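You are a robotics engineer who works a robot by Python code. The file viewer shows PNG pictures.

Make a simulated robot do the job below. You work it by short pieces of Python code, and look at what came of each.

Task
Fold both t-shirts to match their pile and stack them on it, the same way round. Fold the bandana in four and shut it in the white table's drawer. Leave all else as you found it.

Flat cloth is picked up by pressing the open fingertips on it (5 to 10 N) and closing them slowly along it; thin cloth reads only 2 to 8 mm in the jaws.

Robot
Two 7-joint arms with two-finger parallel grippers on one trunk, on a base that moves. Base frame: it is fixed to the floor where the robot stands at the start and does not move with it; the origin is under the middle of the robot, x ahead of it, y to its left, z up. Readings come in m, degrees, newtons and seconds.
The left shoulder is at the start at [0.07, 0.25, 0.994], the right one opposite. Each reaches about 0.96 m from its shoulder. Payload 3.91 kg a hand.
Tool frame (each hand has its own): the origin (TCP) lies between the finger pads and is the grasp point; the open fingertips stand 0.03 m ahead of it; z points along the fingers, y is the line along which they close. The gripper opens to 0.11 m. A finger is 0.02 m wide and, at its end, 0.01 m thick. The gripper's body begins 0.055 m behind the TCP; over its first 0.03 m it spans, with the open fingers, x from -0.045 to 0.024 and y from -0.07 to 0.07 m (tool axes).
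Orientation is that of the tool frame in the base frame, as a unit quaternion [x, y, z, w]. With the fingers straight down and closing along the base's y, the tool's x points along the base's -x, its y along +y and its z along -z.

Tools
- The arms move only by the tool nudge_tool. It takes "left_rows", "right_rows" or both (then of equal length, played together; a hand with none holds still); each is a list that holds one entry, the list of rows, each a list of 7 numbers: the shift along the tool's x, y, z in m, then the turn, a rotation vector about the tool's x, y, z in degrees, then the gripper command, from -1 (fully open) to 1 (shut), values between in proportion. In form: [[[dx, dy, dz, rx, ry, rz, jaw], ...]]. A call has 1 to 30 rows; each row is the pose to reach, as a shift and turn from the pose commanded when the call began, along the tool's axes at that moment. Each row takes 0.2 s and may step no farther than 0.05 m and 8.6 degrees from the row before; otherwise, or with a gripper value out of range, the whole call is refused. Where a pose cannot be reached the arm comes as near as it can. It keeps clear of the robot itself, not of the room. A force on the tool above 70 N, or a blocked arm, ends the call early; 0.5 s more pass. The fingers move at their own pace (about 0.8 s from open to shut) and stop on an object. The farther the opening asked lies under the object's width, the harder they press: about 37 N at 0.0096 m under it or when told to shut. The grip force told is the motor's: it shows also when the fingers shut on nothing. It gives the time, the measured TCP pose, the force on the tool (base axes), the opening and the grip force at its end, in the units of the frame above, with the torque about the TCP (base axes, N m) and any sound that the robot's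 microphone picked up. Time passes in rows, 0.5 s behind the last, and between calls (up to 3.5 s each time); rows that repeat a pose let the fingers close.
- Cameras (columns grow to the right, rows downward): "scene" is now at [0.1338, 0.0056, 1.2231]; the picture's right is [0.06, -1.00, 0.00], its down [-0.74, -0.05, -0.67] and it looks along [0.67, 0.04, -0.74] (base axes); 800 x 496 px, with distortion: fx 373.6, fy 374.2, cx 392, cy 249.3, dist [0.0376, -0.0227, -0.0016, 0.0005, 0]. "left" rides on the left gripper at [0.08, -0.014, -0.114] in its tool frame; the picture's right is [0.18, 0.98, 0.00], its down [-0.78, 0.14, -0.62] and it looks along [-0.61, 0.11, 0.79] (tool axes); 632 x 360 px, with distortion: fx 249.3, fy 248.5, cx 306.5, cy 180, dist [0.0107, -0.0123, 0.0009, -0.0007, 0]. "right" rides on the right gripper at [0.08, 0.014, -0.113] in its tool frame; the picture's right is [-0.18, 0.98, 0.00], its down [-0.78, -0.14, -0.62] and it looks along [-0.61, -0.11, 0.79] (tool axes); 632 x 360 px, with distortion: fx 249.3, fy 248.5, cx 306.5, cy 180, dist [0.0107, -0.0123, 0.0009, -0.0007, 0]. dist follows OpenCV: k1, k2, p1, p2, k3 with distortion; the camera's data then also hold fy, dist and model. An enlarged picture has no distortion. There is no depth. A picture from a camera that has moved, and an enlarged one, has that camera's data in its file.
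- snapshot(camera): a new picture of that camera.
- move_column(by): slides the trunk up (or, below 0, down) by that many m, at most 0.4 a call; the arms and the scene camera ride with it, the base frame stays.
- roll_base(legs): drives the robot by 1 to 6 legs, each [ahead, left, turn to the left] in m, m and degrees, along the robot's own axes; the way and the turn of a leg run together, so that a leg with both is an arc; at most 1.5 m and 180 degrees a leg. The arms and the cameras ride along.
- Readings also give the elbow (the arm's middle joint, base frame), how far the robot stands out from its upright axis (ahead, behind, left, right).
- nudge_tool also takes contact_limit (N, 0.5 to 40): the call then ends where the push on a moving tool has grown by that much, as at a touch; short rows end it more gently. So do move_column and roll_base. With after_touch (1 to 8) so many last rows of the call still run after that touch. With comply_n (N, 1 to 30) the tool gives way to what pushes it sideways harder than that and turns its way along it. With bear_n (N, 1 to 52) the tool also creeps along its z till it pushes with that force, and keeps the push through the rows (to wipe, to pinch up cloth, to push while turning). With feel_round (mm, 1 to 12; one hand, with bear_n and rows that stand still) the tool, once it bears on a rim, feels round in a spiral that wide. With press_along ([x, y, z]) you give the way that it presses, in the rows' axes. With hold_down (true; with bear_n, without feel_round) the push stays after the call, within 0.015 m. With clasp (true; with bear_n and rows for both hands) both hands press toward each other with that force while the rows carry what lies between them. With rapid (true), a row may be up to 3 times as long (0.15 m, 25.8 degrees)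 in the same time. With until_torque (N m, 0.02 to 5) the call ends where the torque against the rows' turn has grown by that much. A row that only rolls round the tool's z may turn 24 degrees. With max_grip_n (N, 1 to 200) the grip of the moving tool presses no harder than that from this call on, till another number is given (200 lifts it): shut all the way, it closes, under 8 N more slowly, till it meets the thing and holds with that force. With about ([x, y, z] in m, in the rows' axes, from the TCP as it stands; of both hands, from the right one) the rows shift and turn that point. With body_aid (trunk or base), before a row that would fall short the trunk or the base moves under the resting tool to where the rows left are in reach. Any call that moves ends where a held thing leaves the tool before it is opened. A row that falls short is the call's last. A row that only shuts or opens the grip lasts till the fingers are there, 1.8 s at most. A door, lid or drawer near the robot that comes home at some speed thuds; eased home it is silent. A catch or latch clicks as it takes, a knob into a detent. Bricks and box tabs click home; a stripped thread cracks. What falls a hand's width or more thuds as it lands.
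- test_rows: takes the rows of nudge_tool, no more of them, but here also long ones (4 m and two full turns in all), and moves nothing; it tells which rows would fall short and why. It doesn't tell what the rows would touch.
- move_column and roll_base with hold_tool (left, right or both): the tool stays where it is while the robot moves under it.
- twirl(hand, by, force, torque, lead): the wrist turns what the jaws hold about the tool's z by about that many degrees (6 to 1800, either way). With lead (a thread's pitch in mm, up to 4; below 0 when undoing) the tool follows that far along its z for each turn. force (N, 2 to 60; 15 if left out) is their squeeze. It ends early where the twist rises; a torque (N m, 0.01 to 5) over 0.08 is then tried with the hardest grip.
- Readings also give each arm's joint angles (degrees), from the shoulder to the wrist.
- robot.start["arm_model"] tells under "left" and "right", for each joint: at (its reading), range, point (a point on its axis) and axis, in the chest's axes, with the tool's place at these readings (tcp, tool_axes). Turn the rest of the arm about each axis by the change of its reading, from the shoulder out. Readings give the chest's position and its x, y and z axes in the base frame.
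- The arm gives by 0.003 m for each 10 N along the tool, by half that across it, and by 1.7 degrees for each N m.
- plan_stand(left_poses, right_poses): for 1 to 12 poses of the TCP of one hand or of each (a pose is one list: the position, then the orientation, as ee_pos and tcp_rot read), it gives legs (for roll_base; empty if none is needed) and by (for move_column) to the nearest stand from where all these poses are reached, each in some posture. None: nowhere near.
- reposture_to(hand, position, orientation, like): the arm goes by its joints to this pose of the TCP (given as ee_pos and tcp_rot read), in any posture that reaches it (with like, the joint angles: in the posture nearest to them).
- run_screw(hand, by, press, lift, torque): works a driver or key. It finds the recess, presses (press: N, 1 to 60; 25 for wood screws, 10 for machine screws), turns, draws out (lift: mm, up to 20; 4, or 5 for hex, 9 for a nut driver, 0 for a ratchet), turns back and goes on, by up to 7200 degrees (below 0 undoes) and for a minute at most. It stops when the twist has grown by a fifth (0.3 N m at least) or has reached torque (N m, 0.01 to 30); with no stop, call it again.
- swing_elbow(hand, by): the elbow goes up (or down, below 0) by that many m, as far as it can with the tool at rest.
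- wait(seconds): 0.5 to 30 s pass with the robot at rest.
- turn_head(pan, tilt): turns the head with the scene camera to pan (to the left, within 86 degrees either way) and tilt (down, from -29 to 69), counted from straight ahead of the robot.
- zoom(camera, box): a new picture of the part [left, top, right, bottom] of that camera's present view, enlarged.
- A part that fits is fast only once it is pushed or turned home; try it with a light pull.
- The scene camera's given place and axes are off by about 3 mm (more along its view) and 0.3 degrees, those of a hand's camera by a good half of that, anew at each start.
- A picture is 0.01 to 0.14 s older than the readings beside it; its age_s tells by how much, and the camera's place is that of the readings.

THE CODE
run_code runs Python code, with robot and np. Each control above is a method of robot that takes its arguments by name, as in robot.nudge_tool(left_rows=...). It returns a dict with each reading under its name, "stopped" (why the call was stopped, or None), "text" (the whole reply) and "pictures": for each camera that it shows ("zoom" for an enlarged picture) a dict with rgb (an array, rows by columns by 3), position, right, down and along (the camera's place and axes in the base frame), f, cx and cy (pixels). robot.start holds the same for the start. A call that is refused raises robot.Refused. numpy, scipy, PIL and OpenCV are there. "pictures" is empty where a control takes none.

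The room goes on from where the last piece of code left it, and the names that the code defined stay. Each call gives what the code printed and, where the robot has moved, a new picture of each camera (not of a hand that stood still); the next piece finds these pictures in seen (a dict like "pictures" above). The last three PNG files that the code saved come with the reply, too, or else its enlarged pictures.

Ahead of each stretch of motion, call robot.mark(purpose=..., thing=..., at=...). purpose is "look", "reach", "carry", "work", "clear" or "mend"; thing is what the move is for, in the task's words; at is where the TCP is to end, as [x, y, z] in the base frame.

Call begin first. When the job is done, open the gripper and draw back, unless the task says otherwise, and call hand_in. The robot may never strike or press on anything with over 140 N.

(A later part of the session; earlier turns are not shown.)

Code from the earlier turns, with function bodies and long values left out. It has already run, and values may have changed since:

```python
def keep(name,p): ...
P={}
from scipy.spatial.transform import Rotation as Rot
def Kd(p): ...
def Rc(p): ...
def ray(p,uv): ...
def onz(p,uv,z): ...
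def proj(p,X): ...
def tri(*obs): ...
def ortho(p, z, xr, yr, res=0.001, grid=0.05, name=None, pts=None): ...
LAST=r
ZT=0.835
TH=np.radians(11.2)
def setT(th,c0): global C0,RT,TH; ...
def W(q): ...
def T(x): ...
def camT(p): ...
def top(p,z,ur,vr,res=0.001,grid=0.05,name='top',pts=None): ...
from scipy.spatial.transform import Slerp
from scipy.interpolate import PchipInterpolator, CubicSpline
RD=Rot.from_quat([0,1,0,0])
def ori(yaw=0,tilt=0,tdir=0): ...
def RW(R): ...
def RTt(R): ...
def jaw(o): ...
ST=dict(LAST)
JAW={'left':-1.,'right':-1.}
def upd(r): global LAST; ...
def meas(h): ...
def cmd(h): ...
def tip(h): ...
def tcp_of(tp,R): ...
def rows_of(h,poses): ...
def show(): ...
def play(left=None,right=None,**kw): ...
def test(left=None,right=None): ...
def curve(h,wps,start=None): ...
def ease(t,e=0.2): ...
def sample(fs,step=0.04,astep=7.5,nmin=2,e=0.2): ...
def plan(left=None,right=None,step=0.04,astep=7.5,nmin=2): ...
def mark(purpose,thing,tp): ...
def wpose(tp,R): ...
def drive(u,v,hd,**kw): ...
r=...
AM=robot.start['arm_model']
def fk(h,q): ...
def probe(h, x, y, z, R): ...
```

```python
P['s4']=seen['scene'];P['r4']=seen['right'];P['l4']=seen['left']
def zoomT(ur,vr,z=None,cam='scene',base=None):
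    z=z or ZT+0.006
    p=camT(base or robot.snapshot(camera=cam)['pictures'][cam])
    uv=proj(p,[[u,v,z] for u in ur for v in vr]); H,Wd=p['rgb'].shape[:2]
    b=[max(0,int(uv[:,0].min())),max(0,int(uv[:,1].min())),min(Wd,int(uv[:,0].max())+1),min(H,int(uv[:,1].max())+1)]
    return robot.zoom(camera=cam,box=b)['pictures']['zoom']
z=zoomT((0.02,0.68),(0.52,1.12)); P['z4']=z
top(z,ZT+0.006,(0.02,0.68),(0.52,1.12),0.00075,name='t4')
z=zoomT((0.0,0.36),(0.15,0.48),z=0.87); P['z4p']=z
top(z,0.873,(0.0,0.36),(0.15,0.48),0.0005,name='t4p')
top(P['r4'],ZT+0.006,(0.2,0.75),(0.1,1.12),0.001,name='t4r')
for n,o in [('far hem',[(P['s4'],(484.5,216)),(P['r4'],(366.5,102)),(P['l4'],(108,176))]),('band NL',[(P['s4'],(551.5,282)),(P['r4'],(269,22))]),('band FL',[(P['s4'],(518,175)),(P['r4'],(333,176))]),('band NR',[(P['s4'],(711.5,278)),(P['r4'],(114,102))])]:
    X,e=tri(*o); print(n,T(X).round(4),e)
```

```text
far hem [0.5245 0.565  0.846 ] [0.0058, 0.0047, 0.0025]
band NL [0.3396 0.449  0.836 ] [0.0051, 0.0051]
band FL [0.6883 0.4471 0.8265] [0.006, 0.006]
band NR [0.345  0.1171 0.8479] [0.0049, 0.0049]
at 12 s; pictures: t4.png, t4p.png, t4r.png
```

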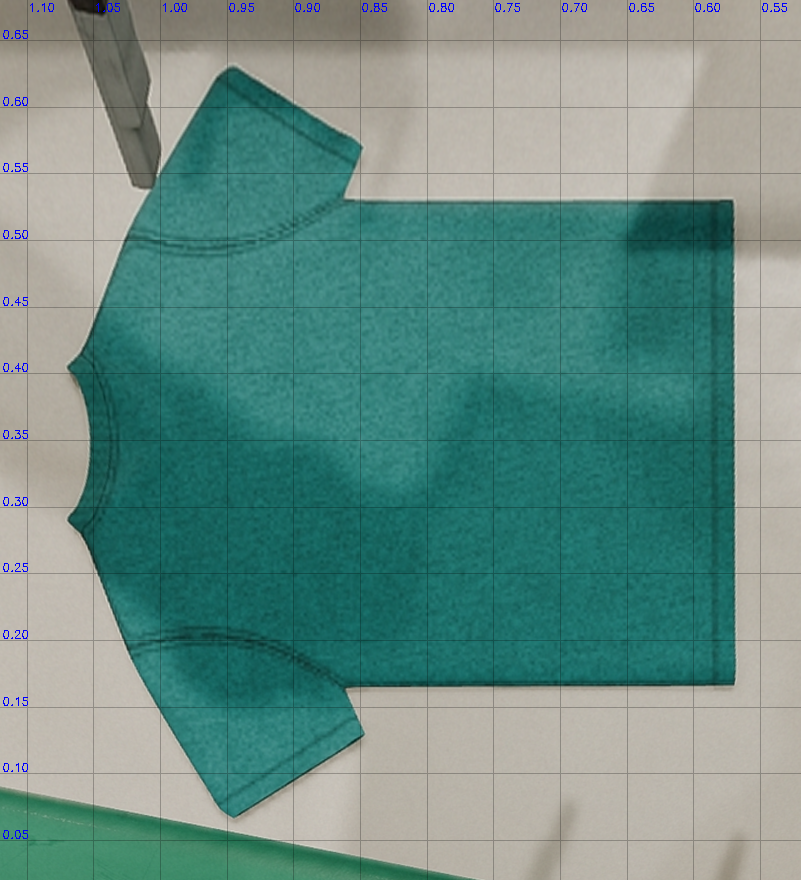

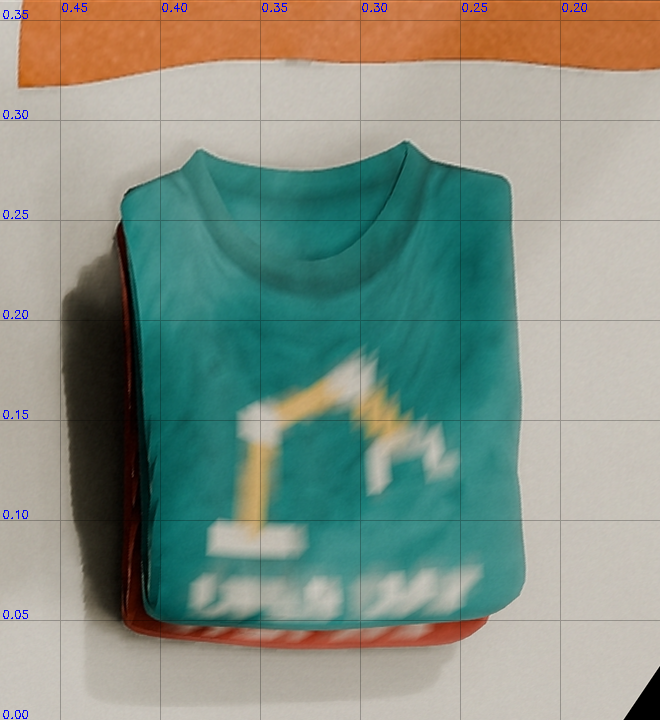

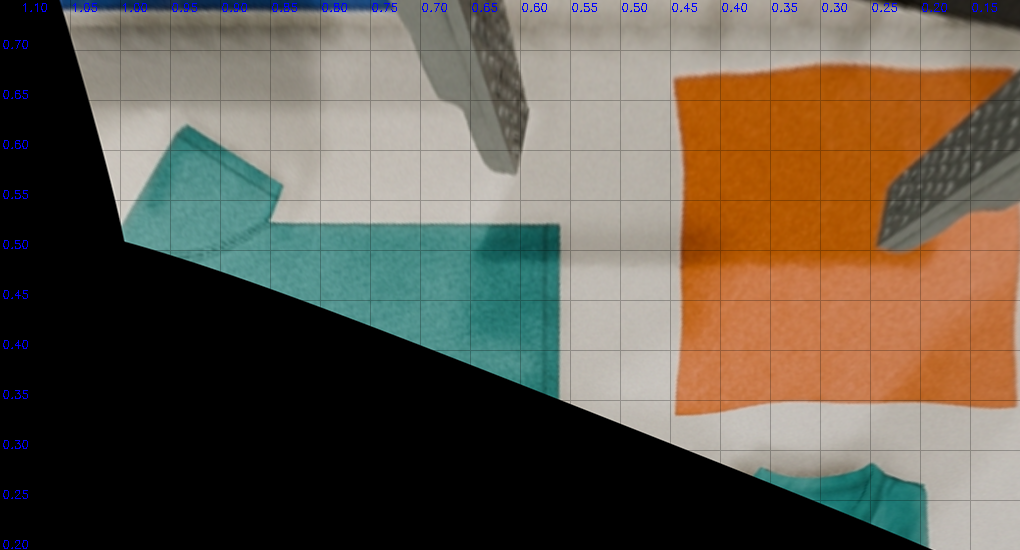

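```python
gl=np.array([0.590,0.937,ZT+0.03]); gr=np.array([0.501,0.590,ZT+0.03])
pl=plan(left=[(gl+[-0.04,0,0.08],ori(-85),jaw(0.05)),(gl,ori(-90),jaw(0.05))],right=[(gr+[-0.01,-0.01,0.08],ori(85),jaw(0.046)),(gr,ori(90),jaw(0.046))])
print(len(pl['left'])); r=test(**pl)
if 'every row' in r['text']:
    mark("reach","teal t-shirt, far sleeve and hem corner",gl)
    play(**pl); show()
```

```text
20
every row is in reach
left tip [0.5884 0.9375 0.8649] z [-0. -0. -1.] y [ 1. -0. -0.] F [-0.4 -0.4 -0.1] open 0.0517 grip 0.0 q [72.7, 24.1, -87.1, 44.4, 81.8, -75.5, -57.9] elb [0.27 1.11 1.18]
right tip [0.4988 0.5894 0.8654] z [-0. -0. -1.] y [-1. -0.  0.] F [-0.1  0.3 -0.1] open 0.0466 grip 0.2 q [75.6, 6.8, -96.3, 43.7, 85.5, -74.2, -63.0] elb [0.17 0.45 1.19]
t 17.7 stopped None base [-0.225  0.808] -11.1 chest z 1.2929
at 18 s; pictures: scene, right, left
```

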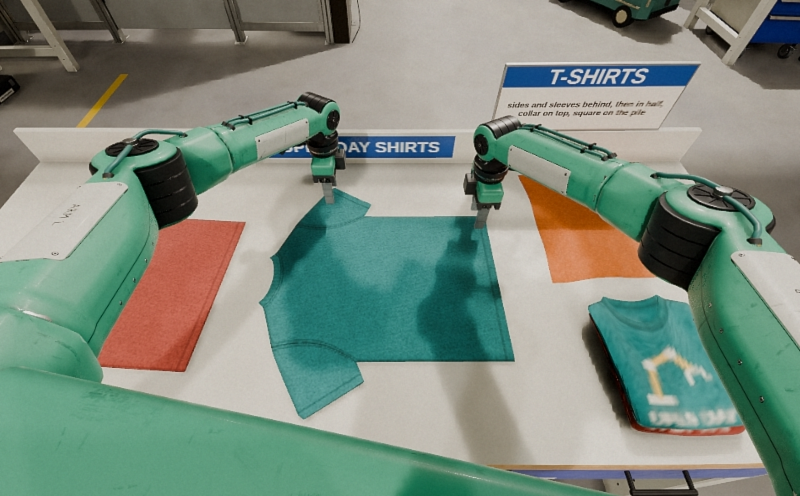

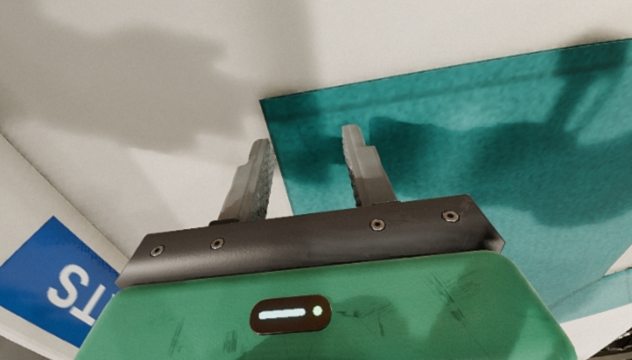

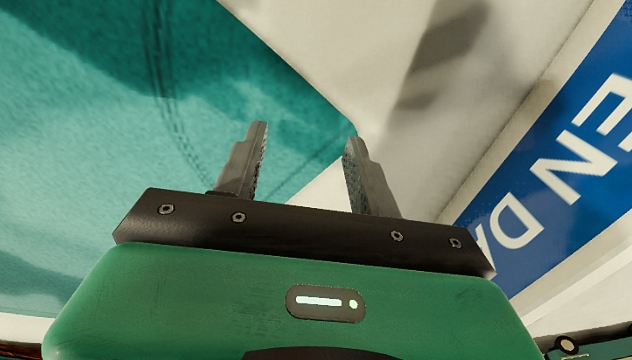

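```python
def pads(h,z):
    p,R=meas(h); o=ST[h+'_opening']/2; tp=tip(h); out=[]
    for s in(-1,1):
        for dx in(-0.01,0.01):
            for dy in(o,o+0.01):
                q=tp+R.apply([dx,s*dy,0]); q[2]=z; out.append(q)
    return out
def handtop(h,z,half=0.08,name=None,p=None):
    t=tip(h); return top(p or seen[h],z,(t[0]-half,t[0]+half),(t[1]-half,t[1]+half),res=half/250,grid=0.02,name=name or 'h'+h,pts=pads(h,z))
a=handtop('left',ZT+0.006);b=handtop('right',ZT+0.006)
print(onz(camT(seen['right']),(259.5,100),ZT+0.006), onz(camT(seen['left']),(357,133),ZT+0.006))
print(T(tri((seen['right'],(259.5,100)),(P['r4'],(366.5,102)))[0]))
for h in('left','right'):
    p,R=meas(h); o=ST[h+'_opening']/2
    print(h,proj(camT(seen[h]),[tip(h)+R.apply([0.01,s*o,0]) for s in(-1,1)]).round(1))
```

```text
[0.52621462 0.56419837 0.841     ] [0.62673188 0.93892993 0.841     ]
[0.52391269 0.56179016 0.84498259]
left [[267.1 121.9]
 [348.1 135.5]]
right [[267.2 135.8]
 [340.3 123.8]]
at 18 s; pictures: hleft.png, hright.png
```

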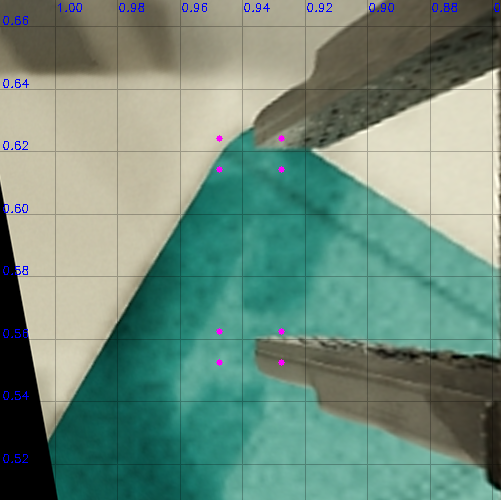

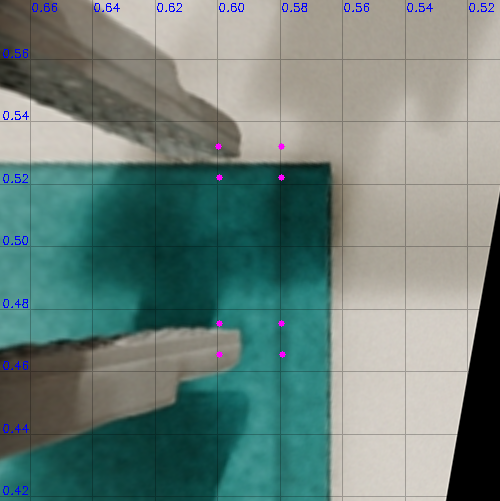

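```python
gl=np.array([0.589,0.935,ZT+0.013]); gr=np.array([0.498,0.585,ZT+0.013])
mark("reach","teal t-shirt, far sleeve and hem corner",gl-[0,0,0.01])
pl=plan(left=[(gl,ori(-90),None)],right=[(gr,ori(90),None)],nmin=3)
for h in pl: pl[h]+= [pl[h][-1]]*7
play(**pl,bear_n=7); show()
```

```text
left tip [0.5898 0.935  0.847 ] z [ 0.01  0.01 -1.  ] y [1.   0.   0.01] F [1.  0.6 6.5] open 0.0486 grip 0.4 q [71.3, 22.0, -86.7, 40.7, 80.9, -74.1, -59.3] elb [0.27 1.1  1.17]
right tip [0.4981 0.5856 0.8413] z [-0. -0. -1.] y [-1.    0.01  0.  ] F [-1.3 -0.5  7.2] open 0.0456 grip 0.4 q [73.4, 5.4, -95.9, 39.8, 84.6, -72.7, -64.7] elb [0.17 0.46 1.18]
t 19.9 stopped None base [-0.225  0.808] -11.1 chest z 1.2929
at 20 s; pictures: scene, right, left
```

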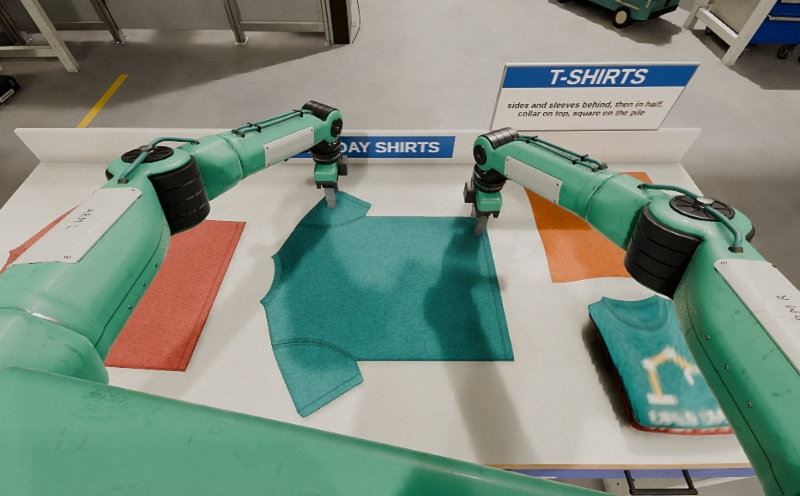

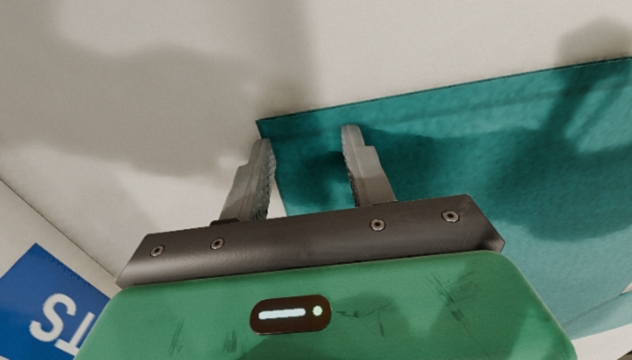

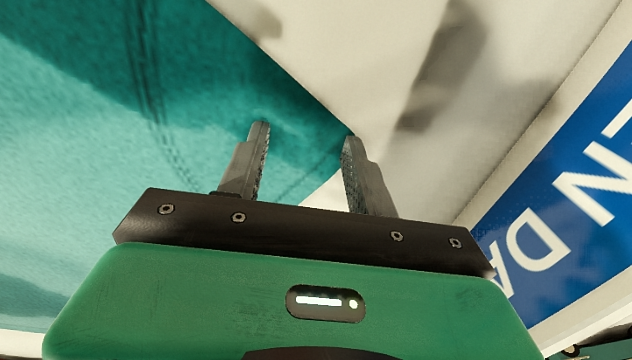

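```python
def pinch(sh,n=8,force=7,endo=0.008,**kw):
    """sh: {hand: unit direction (u,v) toward the finger that stays still, or 0 vector}"""
    pl={}
    for h,d in sh.items():
        p,R=cmd(h); o=ST[h+'_opening']; d=np.array([d[0],d[1],0.]); L=[]
        for i in range(1,n+1):
            oi=o+(endo-o)*i/n; L.append((p+d*(o-oi)/2,R,jaw(oi)))
        L+=[(L[-1][0],R,1.0)]*3; pl[h]=L
    return play(**pl,bear_n=force,**kw)
mark("reach","teal t-shirt, far sleeve and hem corner",[0.569,0.935,0.845])
pinch({'left':(-1,0),'right':(-1,0)}); show()
for h in('left','right'): robot.zoom(camera=h,box=[200,70,420,210])
```

```text
left tip [0.5694 0.9342 0.8465] z [ 0.01  0.   -1.  ] y [1.   0.   0.01] F [ 0.7 -0.   6.3] open 0.0034 grip 37.2 q [70.5, 25.9, -86.8, 49.4, 79.6, -74.1, -54.4] elb [0.26 1.12 1.17]
right tip [0.4803 0.5855 0.8415] z [ 0.  0. -1.] y [-1.  0. -0.] F [0.4 0.9 6.9] open 0.0034 grip 23.2 q [73.4, 9.6, -96.1, 48.3, 83.2, -72.2, -60.3] elb [0.16 0.43 1.18]
t 22.5 stopped None base [-0.225  0.808] -11.1 chest z 1.2929
at 23 s; pictures: scene, right, left, 036_zoom.png, 037_zoom.png
```

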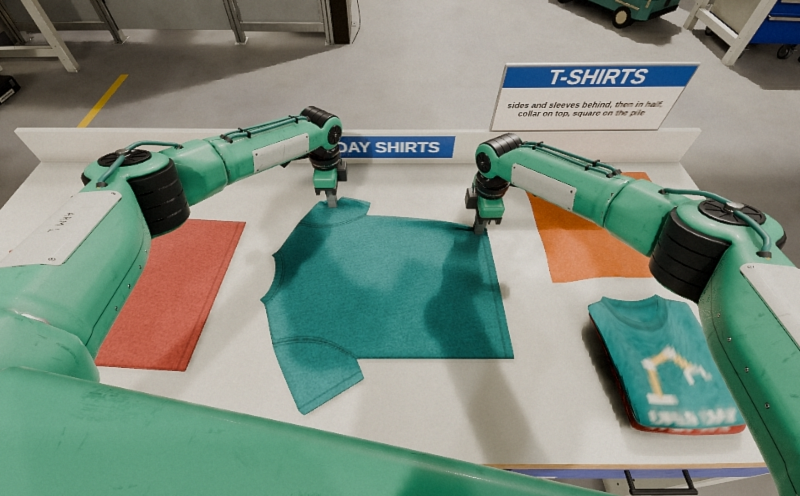

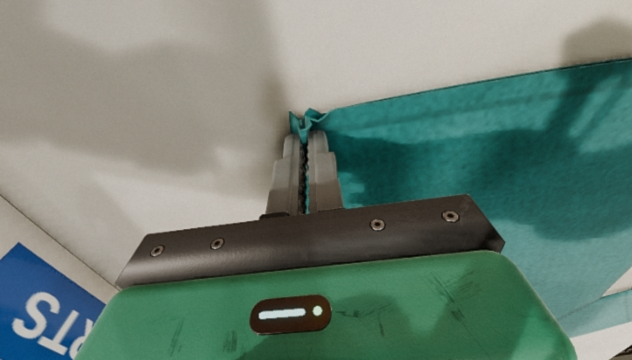

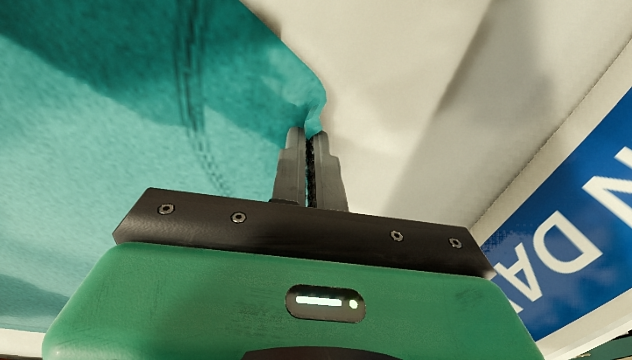

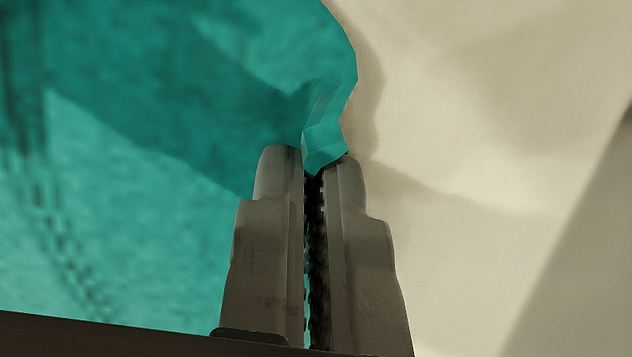

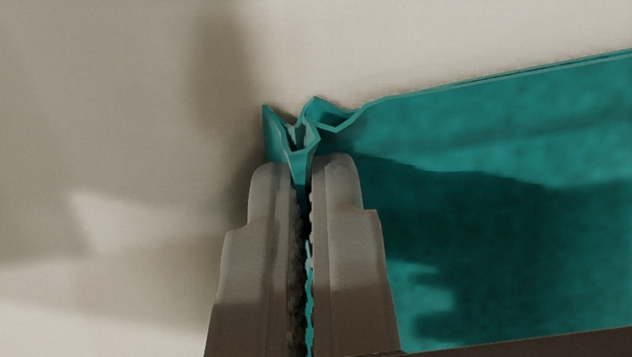

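```python
def arcf(p0,p1,hgt,R0,R1,j=1.0,a0=0,a1=1):
    p0=np.array(p0,float);p1=np.array(p1,float); sl=Slerp([0,1],Rot.concatenate([R0,R1]))
    def f(t):
        t=a0+(a1-a0)*t; c=(1-np.cos(np.pi*t))/2
        p=p0+(p1-p0)*c+np.array([0,0,hgt*np.sin(np.pi*t)]); R=sl(float(np.clip(t,0,1)))
        return tcp_of(p,R),R,j
    return f
L0=tip('left');R0=tip('right')
L1=np.array([0.326,0.935,0.847+0.018]);R1=np.array([0.412,0.585,0.8413+0.017])
argL=(L0,L1,0.100,ori(-90),ori(-90,32,0)); argR=(R0,R1,0.030,ori(90),ori(90,32,0))
mark("work","teal t-shirt, fold far side",L1)
pl=plan(left=arcf(*argL,a1=0.55),right=arcf(*argR,a1=0.55),step=0.022)
print(len(pl['left'])); play(**pl); show()
z=zoomT((0.2,0.68),(0.52,1.12))
```

```text
13
left tip [0.4297 0.9346 0.9553] z [ 0.29  0.   -0.96] y [ 0.96 -0.    0.29] F [-0.  -0.7 -0.4] open 0.0034 grip 37.0 q [74.2, 48.9, -88.5, 105.9, 60.6, -77.1, -18.4] elb [0.21 1.27 1.22]
right tip [0.4409 0.5853 0.8793] z [ 0.3  -0.   -0.95] y [-0.95  0.   -0.3 ] F [-0.8  0.7 -0.7] open 0.0034 grip 22.6 q [76.6, 24.1, -100.2, 81.3, 64.5, -61.9, -35.2] elb [0.12 0.33 1.2 ]
t 26.2 stopped None base [-0.225  0.808] -11.1 chest z 1.2941
at 26 s; pictures: scene, right, left, 041_zoom.png
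```

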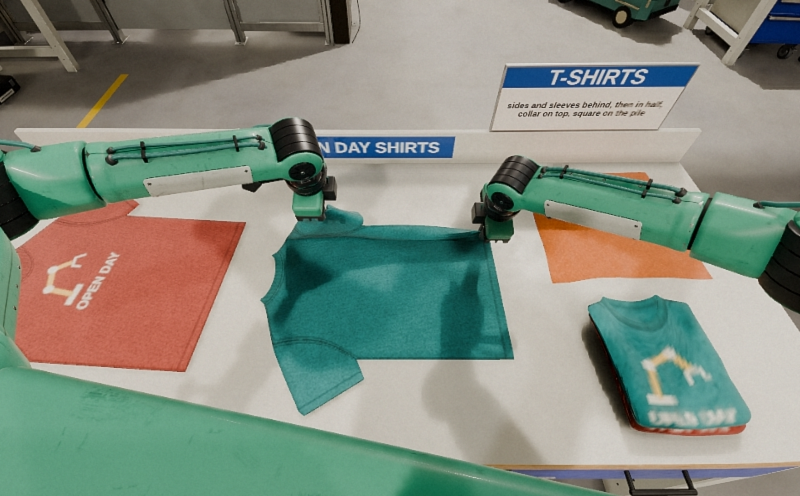

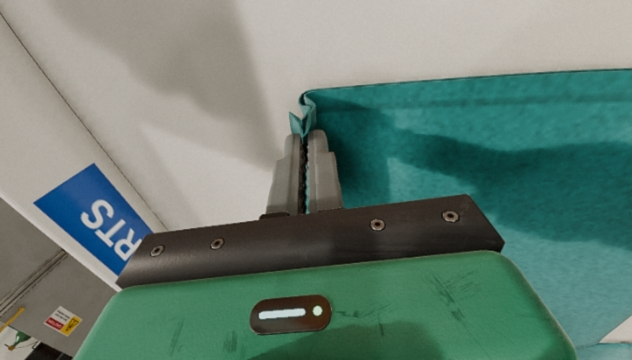

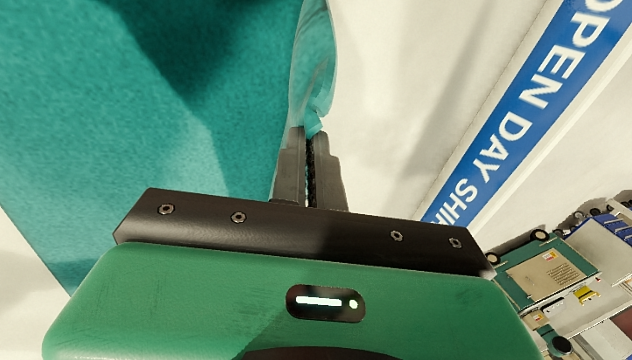

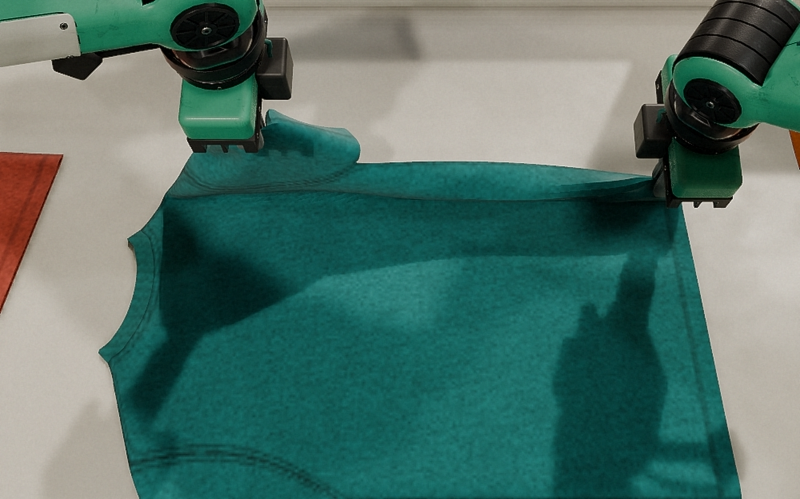

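```python
pl=plan(left=arcf(*argL,a0=0.55),right=arcf(*argR,a0=0.55),step=0.02)
play(**pl); show()
z=zoomT((0.1,0.6),(0.52,1.12))
top(z,ZT+0.012,(0.1,0.6),(0.52,1.12),0.00075,name='t5');
```

```text
left tip [0.3259 0.9349 0.8654] z [ 0.53  0.   -0.84] y [0.84 0.   0.53] F [ 0.  -0.4  0.2] open 0.0034 grip 36.6 q [61.3, 51.3, -99.0, 122.3, 23.3, -75.9, 7.3] elb [0.18 1.29 1.16]
right tip [0.4112 0.5847 0.8585] z [ 0.53  0.   -0.85] y [-0.85 -0.   -0.53] F [-0.7  1.  -0.6] open 0.0034 grip 22.2 q [71.5, 30.2, -102.0, 94.1, 38.7, -56.4, -17.5] elb [0.09 0.3  1.18]
t 29.0 stopped None base [-0.225  0.808] -11.1 chest z 1.2931
at 29 s; pictures: scene, right, left, t5.png
```

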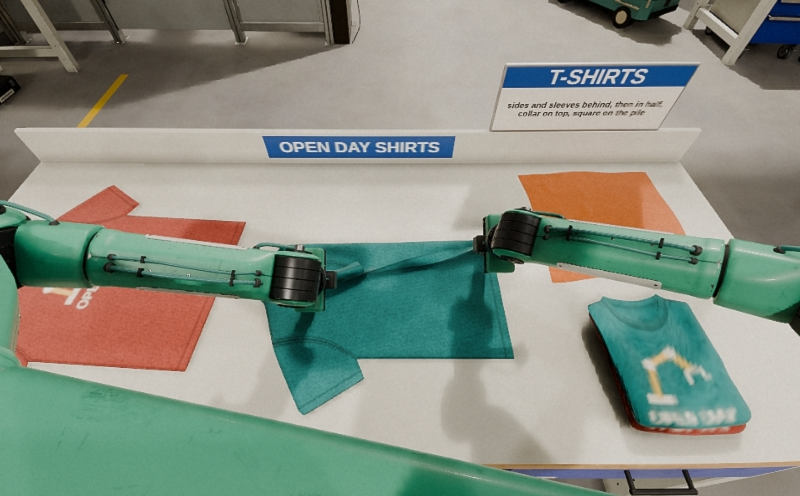

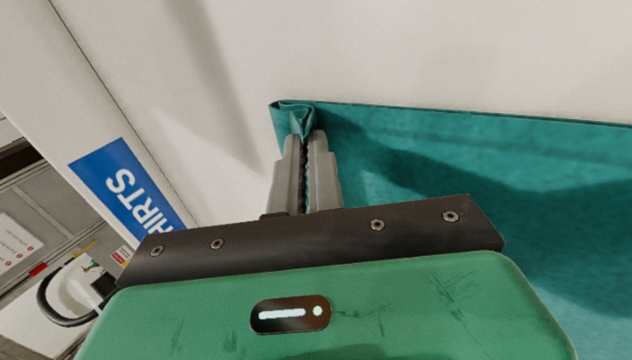

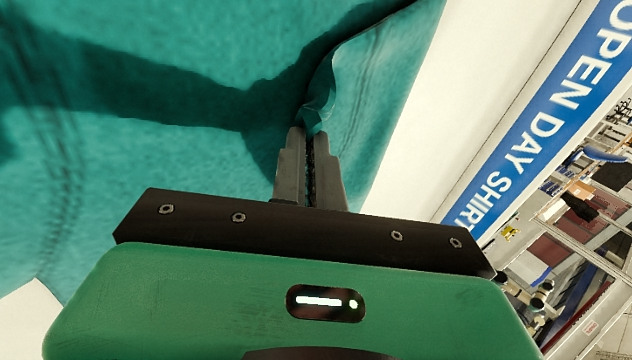

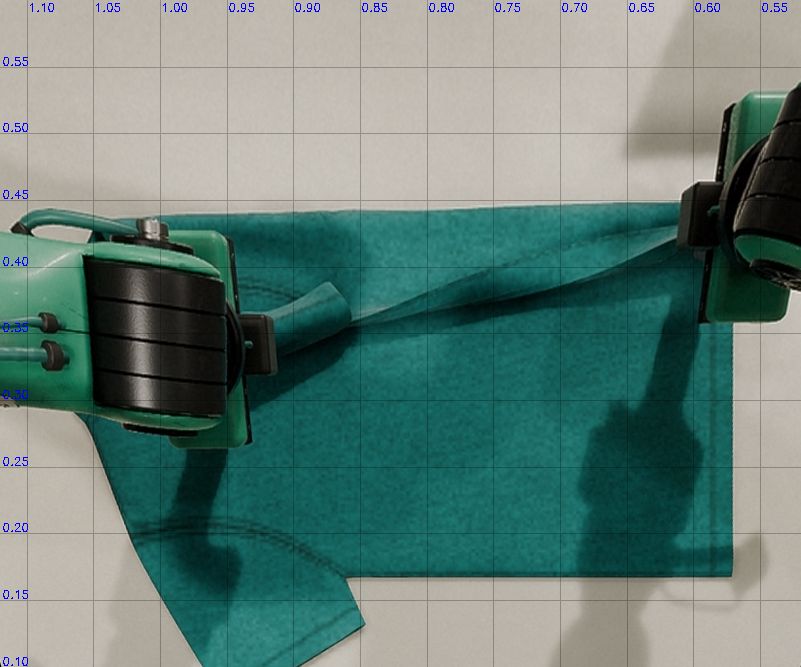

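```python
mark("clear","teal t-shirt",L1+[-0.02,0,0])
pl=plan(left=[(L1+[-0.016,0,0.001],ori(-90,25,0),jaw(0.034))],right=[(R1+[-0.016,0,0.003],ori(90,25,0),jaw(0.034))],nmin=4)
play(**pl); show()
for h in('left','right'): robot.zoom(camera=h,box=[180,40,440,210])
```

```text
left tip [0.31   0.9344 0.866 ] z [ 0.42  0.   -0.91] y [0.91 0.   0.42] F [-0.2 -0.6 -0.3] open 0.0343 grip 0.2 q [62.7, 51.7, -97.8, 122.4, 33.6, -75.5, 3.5] elb [0.18 1.29 1.17]
right tip [0.3967 0.5851 0.8613] z [ 0.42 -0.   -0.91] y [-0.91  0.   -0.42] F [-0.7  0.5 -1. ] open 0.0343 grip 0.0 q [73.9, 29.7, -102.7, 93.7, 49.0, -59.0, -21.9] elb [0.1  0.3  1.19]
t 30.4 stopped None base [-0.225  0.808] -11.1 chest z 1.2933
at 31 s; pictures: scene, right, left, 048_zoom.png, 049_zoom.png
```

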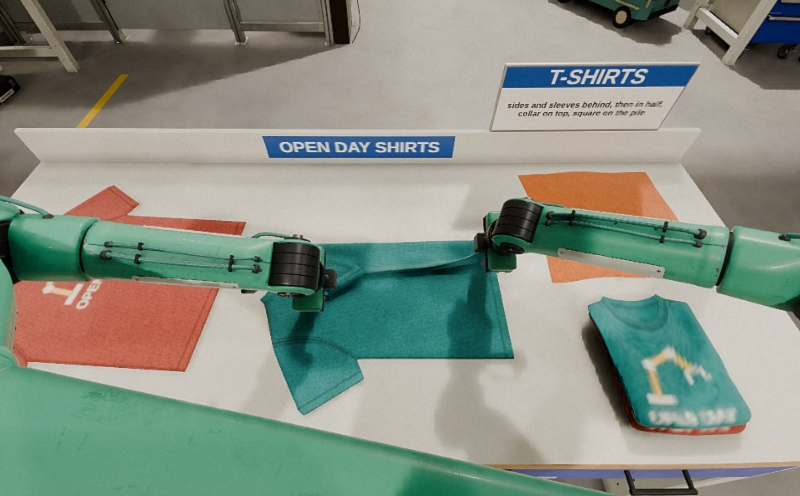

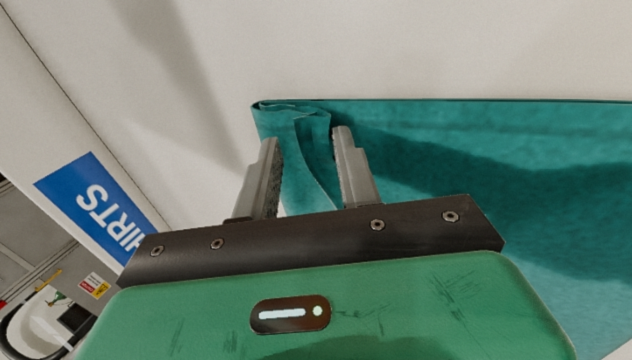

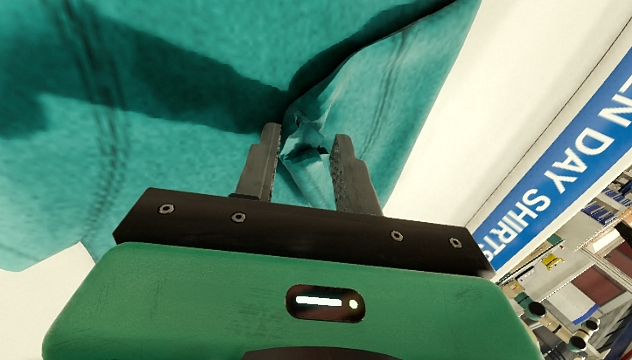

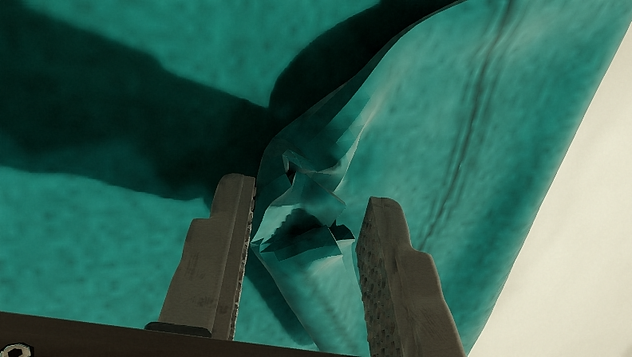

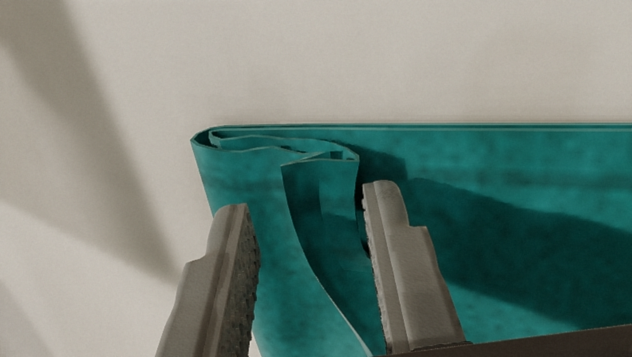

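```python
mark("work","teal t-shirt, smooth the folded side",[0.2,0.935,0.92])
zl=0.8555; zr=0.8505
pl=plan(left=[([0.313,0.935,zl+0.002],ori(-90,6,0),jaw(0.05)),([0.29,0.935,zl],ori(-90),None),([0.235,0.935,zl],None,None),([0.20,0.935,zl+0.05],None,None)],
        right=[([0.397,0.587,zr+0.002],ori(90,6,0),jaw(0.05)),([0.375,0.587,zr],ori(90),None),([0.33,0.587,zr],None,None),([0.29,0.587,zr+0.05],None,None)],step=0.014,astep=5)
print(len(pl['left'])); r=test(**pl)
play(**pl); show()
z=zoomT((0.1,0.6),(0.52,1.12))
top(z,ZT+0.012,(0.1,0.6),(0.52,1.12),0.00075,name='t5');
```

```text
21
every row is in reach
left tip [0.2001 0.9358 0.9049] z [ 0.  0. -1.] y [ 1. -0.  0.] F [-0.2 -0.3 -0.2] open 0.049 grip 0.0 q [66.2, 54.0, -94.4, 130.1, 63.5, -81.4, -0.3] elb [0.18 1.3  1.19]
right tip [0.2899 0.5872 0.9011] z [ 0.  0. -1.] y [-1.  0.  0.] F [-0.3 -0.   0.1] open 0.0503 grip 0.0 q [78.8, 32.4, -101.2, 101.0, 76.8, -75.1, -29.6] elb [0.09 0.29 1.22]
t 35.0 stopped None base [-0.225  0.808] -11.1 chest z 1.2938
at 35 s; pictures: scene, right, left, t5.png
```

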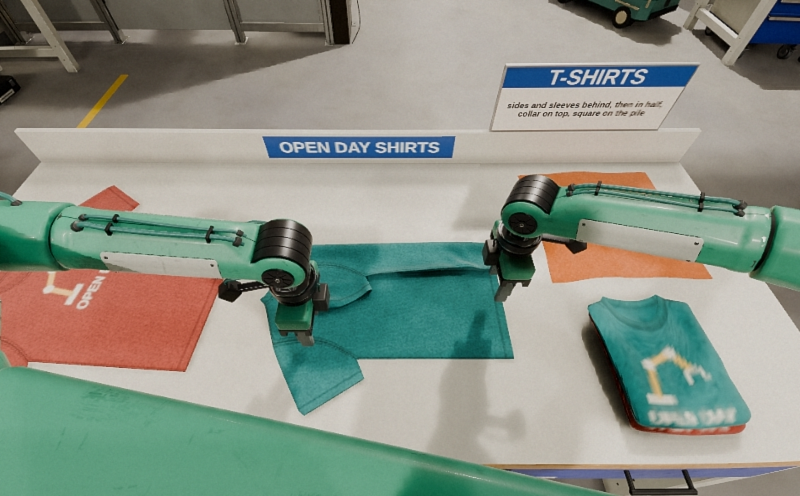

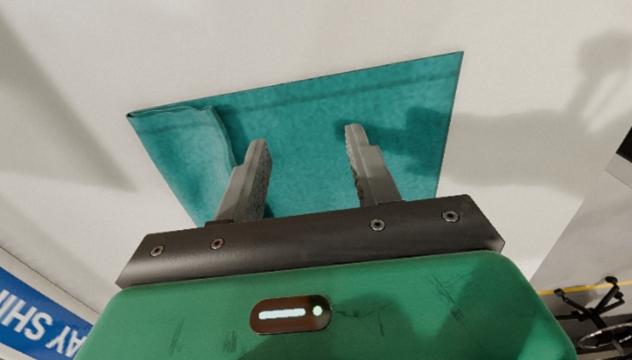

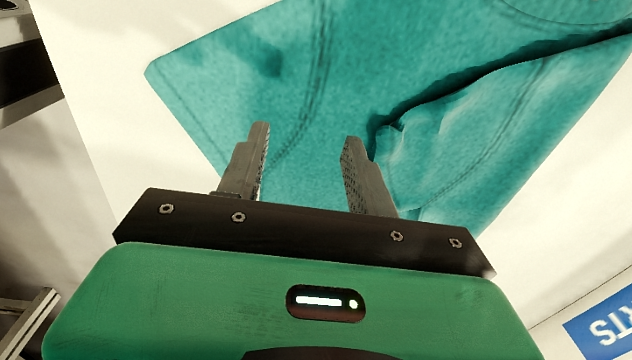

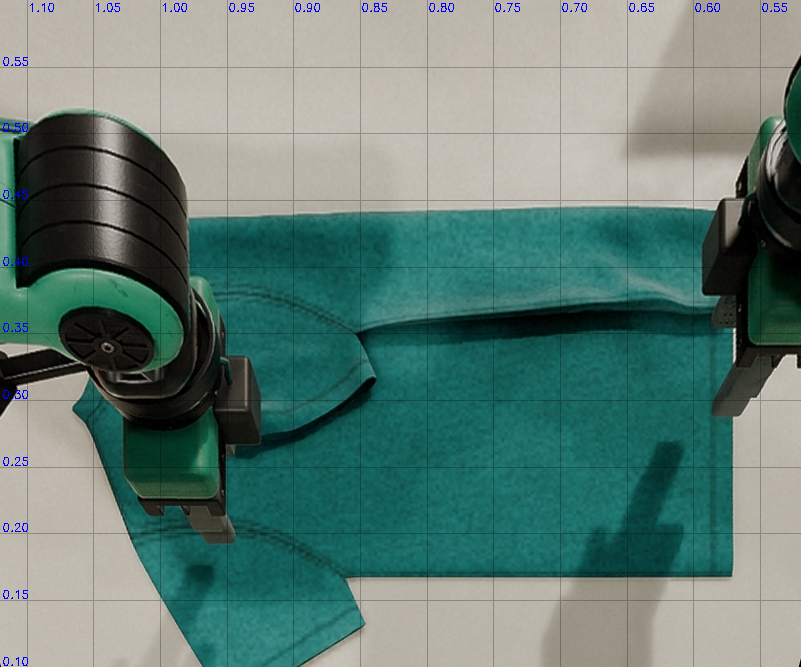

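```python
print(onz(camT(seen['right']),(463,52),ZT+0.008), onz(camT(seen['right']),(127,115),ZT+0.010), onz(camT(seen['left']),(145,72),ZT+0.012))
top(seen['left'],ZT+0.012,(0.02,0.5),(0.8,1.1),0.0007,name='hl',grid=0.02)
gl=np.array([0.108,0.935,ZT+0.016]); gr=np.array([0.196,0.587,ZT+0.012])
pl=plan(left=[(gl+[0.01,0,0.025],ori(-90),jaw(0.05)),(gl,None,None)],right=[(gr+[0.01,0,0.025],ori(90),jaw(0.046)),(gr,None,None)],step=0.025)
r=test(**pl)
```

```text
[0.16917077 0.56554292 0.843     ] [0.43754196 0.5647893  0.845     ] [0.07441547 0.94245362 0.847     ]
every row is in reach
at 35 s; pictures: scene, hl.png
```

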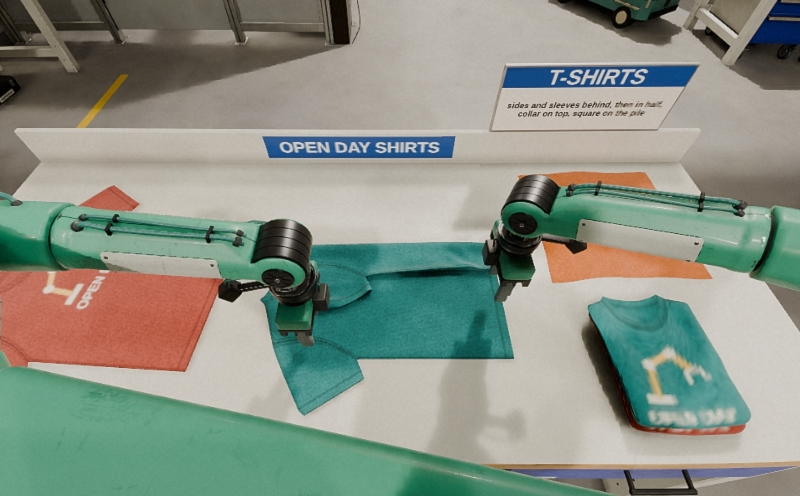

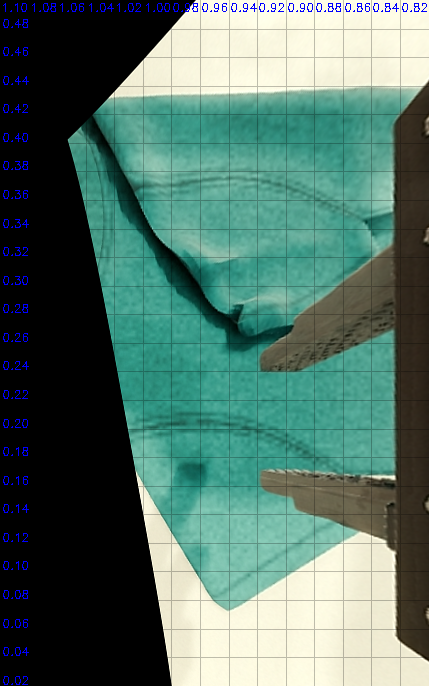

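```python
def press_pinch(sh,pre=7,n=8,force=7,endo=0.008,**kw):
    pl={}
    for h,d in sh.items():
        p,R=cmd(h); o=ST[h+'_opening']; d=np.array([d[0],d[1],0.]); L=[(p,R,JAW[h])]*pre
        for i in range(1,n+1):
            oi=o+(endo-o)*i/n; L.append((p+d*(o-oi)/2,R,jaw(oi)))
        L+=[(L[-1][0],R,1.0)]*3; pl[h]=L
    return play(**pl,bear_n=force,**kw)
gl=np.array([0.110,0.936,ZT+0.016]); gr=np.array([0.198,0.586,ZT+0.013])
mark("reach","teal t-shirt, near sleeve and hem corner",gl)
pl=plan(left=[(gl+[0.01,0,0.025],ori(-90),jaw(0.05)),(gl,None,None)],right=[(gr+[0.01,0,0.025],ori(90),jaw(0.046)),(gr,None,None)],step=0.025)
play(**pl); show()
press_pinch({'left':(0.9,0),'right':(0.9,0)}); show()
for h in('left','right'): robot.zoom(camera=h,box=[200,70,420,210])
```

```text
left tip [0.1094 0.9354 0.8516] z [ 0.  0. -1.] y [ 1. -0.  0.] F [ 0.3 -0.3 -0.1] open 0.049 grip 0.0 q [57.1, 52.2, -101.8, 136.4, 47.9, -80.5, 11.2] elb [0.16 1.29 1.15]
right tip [0.1974 0.5858 0.8478] z [-0.  0. -1.] y [-1.  0.  0.] F [-0.6 -0.1  0.1] open 0.0473 grip 0.0 q [73.3, 37.4, -106.3, 112.9, 66.3, -71.8, -19.6] elb [0.06 0.26 1.19]
t 36.8 stopped None base [-0.225  0.808] -11.1 chest z 1.2926
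left tip [0.1271 0.935  0.8431] z [-0. -0. -1.] y [ 1. -0. -0.] F [-0.7 -0.5  7.5] open 0.0034 grip 22.1 q [57.3, 52.4, -101.0, 133.4, 49.3, -78.4, 8.2] elb [0.16 1.29 1.15]
right tip [0.2152 0.5857 0.8416] z [ 0.  0. -1.] y [-1. -0.  0.] F [-1.7 -0.2  7.2] open 0.0034 grip 23.0 q [72.9, 36.0, -105.7, 109.4, 67.2, -71.2, -22.0] elb [0.07 0.27 1.19]
t 40.8 stopped None base [-0.225  0.808] -11.1 chest z 1.2926
at 41 s; pictures: scene, right, left, 060_zoom.png, 061_zoom.png
```

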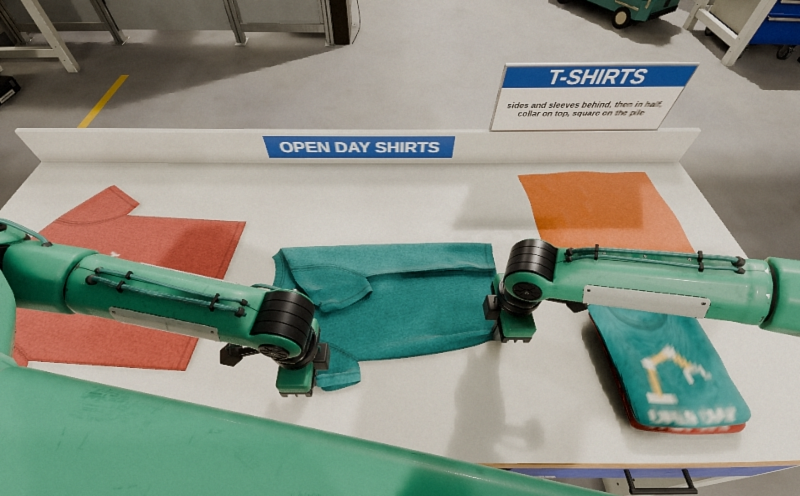

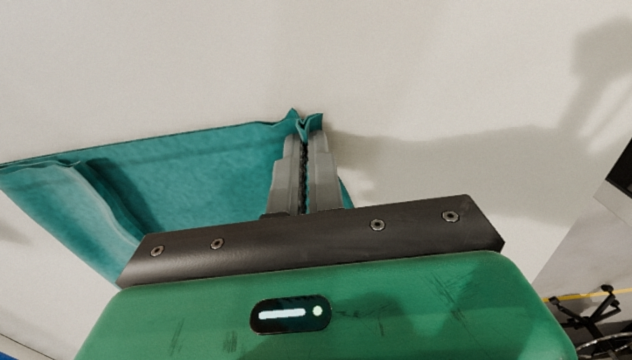

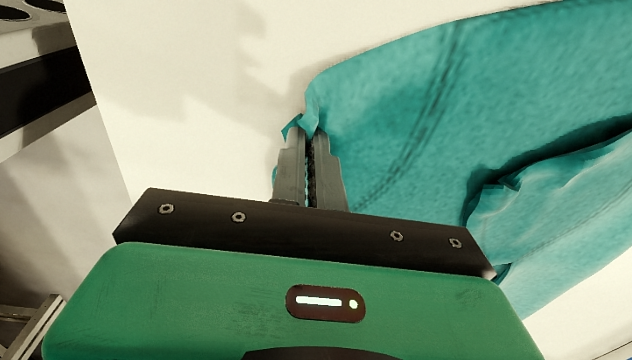

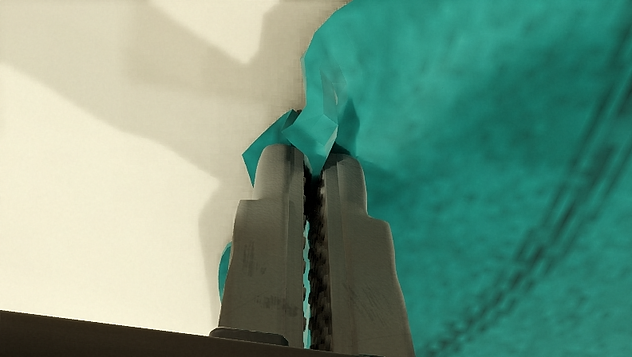

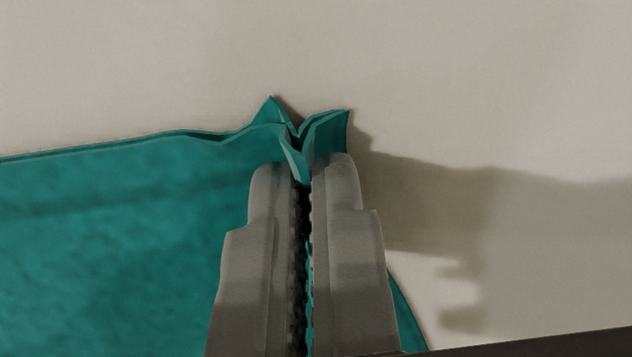

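```python
L0=tip('left');R0=tip('right')
L1=np.array([0.353,0.936,0.843+0.026]);R1=np.array([0.283,0.586,0.8415+0.017])
argL=(L0,L1,0.100,ori(-90),ori(-90,28,180)); argR=(R0,R1,0.030,ori(90),ori(90,28,180))
mark("work","teal t-shirt, fold near side",L1)
pl=plan(left=arcf(*argL),right=arcf(*argR),step=0.022)
r=test(**pl)
if 'every row' in r['text']:
    play(**pl); show()
    z=zoomT((0.1,0.6),(0.52,1.12))
    top(z,ZT+0.012,(0.1,0.6),(0.52,1.12),0.00075,name='t5');
```

```text
every row is in reach
left tip [0.3538 0.9374 0.8695] z [-0.46  0.   -0.89] y [ 0.89  0.   -0.46] F [ 0.3 -0.2  0.3] open 0.0031 grip 36.7 q [67.9, 39.5, -89.2, 80.9, 96.8, -91.3, -38.2] elb [0.23 1.21 1.17]
right tip [0.2828 0.5863 0.8582] z [-0.47  0.   -0.88] y [-0.88  0.    0.47] F [ 0.2 -0.1  1. ] open 0.0034 grip 23.1 q [73.9, 21.7, -100.9, 75.4, 98.8, -90.4, -47.4] elb [0.13 0.35 1.18]
t 45.5 stopped None base [-0.225  0.808] -11.1 chest z 1.2922
at 46 s; pictures: scene, right, left, t5.png
```

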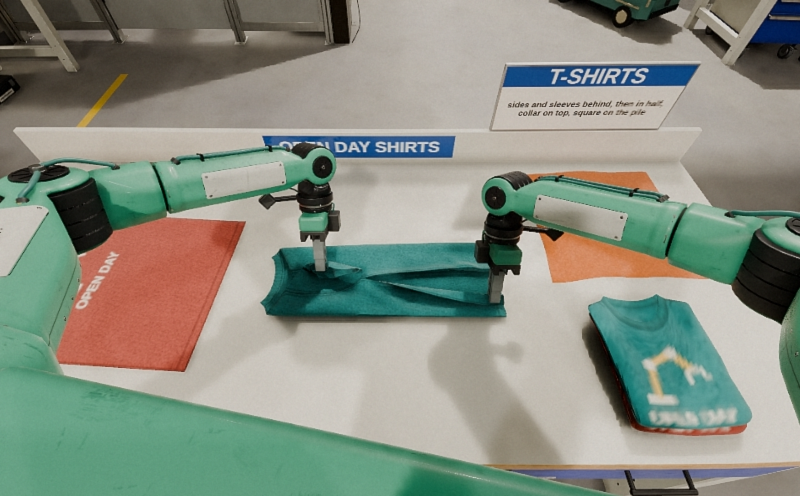

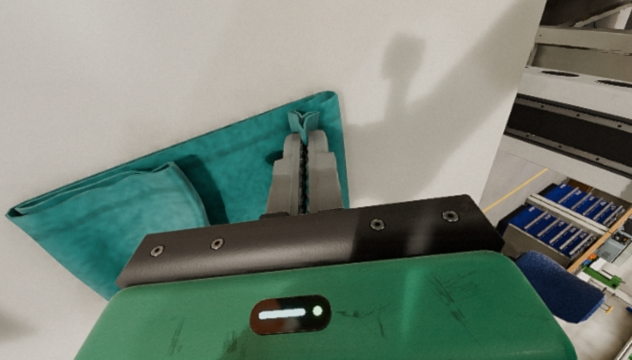

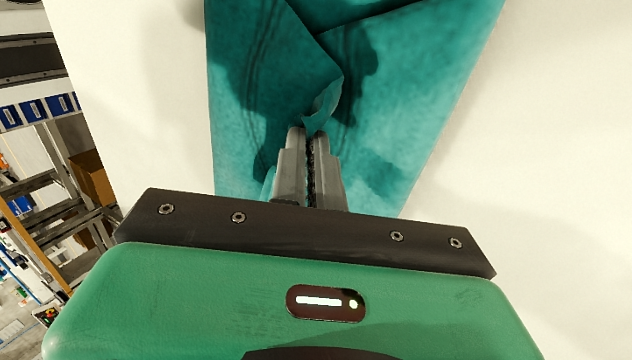

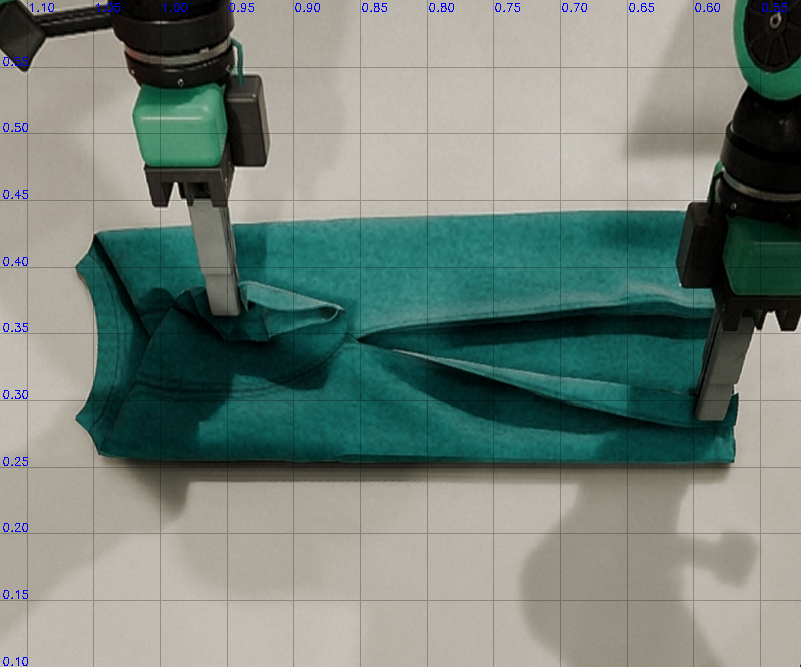

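```python
mark("work","teal t-shirt, smooth the folded side",[0.44,0.94,0.92])
zl=0.859; zr=0.8505+0.004
pl=plan(left=[([0.346,0.946,0.865],ori(-90,26,180),1.0)],right=[([0.283,0.586,0.857],ori(90,26,180),1.0)],nmin=2)
sl=(np.array([0.346,0.946,0.865]),ori(-90,26,180),jaw(0.006)); sr=(np.array([0.283,0.586,0.857]),ori(90,26,180),jaw(0.006))
fl=curve('left',[([0.360,0.944,0.866],ori(-90,16,180),jaw(0.04)),([0.366,0.94,zl+0.002],ori(-90,2,180),jaw(0.048)),([0.39,0.937,zl],ori(-90),None),([0.445,0.935,zl],None,None),([0.47,0.94,zl+0.06],None,None)],start=sl)
fr=curve('right',[([0.296,0.587,0.860],ori(90,14,180),jaw(0.036)),([0.300,0.588,zr],ori(90,2,0),jaw(0.042)),([0.32,0.588,zr],ori(90,12,0),None),([0.355,0.588,zr],None,None),([0.375,0.58,zr+0.06],ori(90,5,0),None)],start=sr)
p2=plan(left=fl,right=fr,step=0.014,astep=6)
for h in pl: pl[h]+=p2[h]
print(len(pl['left'])); r=test(**pl)
play(**pl); show()
z=zoomT((0.1,0.6),(0.52,1.12))
top(z,ZT+0.012,(0.1,0.6),(0.52,1.12),0.00075,name='t5');
```

```text
27
every row is in reach
left tip [0.4703 0.9401 0.9192] z [-0.01 -0.   -1.  ] y [ 1.    0.   -0.01] F [ 0.1 -0.4  0.6] open 0.0476 grip 0.0 q [74.2, 41.1, -87.9, 83.2, 79.3, -80.4, -36.1] elb [0.24 1.22 1.21]
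right tip [0.3758 0.5803 0.9146] z [ 0.09 -0.   -1.  ] y [-1.    0.   -0.09] F [-0.5 -0.1 -0.1] open 0.0422 grip 0.1 q [81.2, 27.7, -100.6, 88.8, 77.7, -72.1, -37.1] elb [0.11 0.31 1.23]
t 51.4 stopped None base [-0.225  0.808] -11.1 chest z 1.2925
at 51 s; pictures: scene, right, left, t5.png
```

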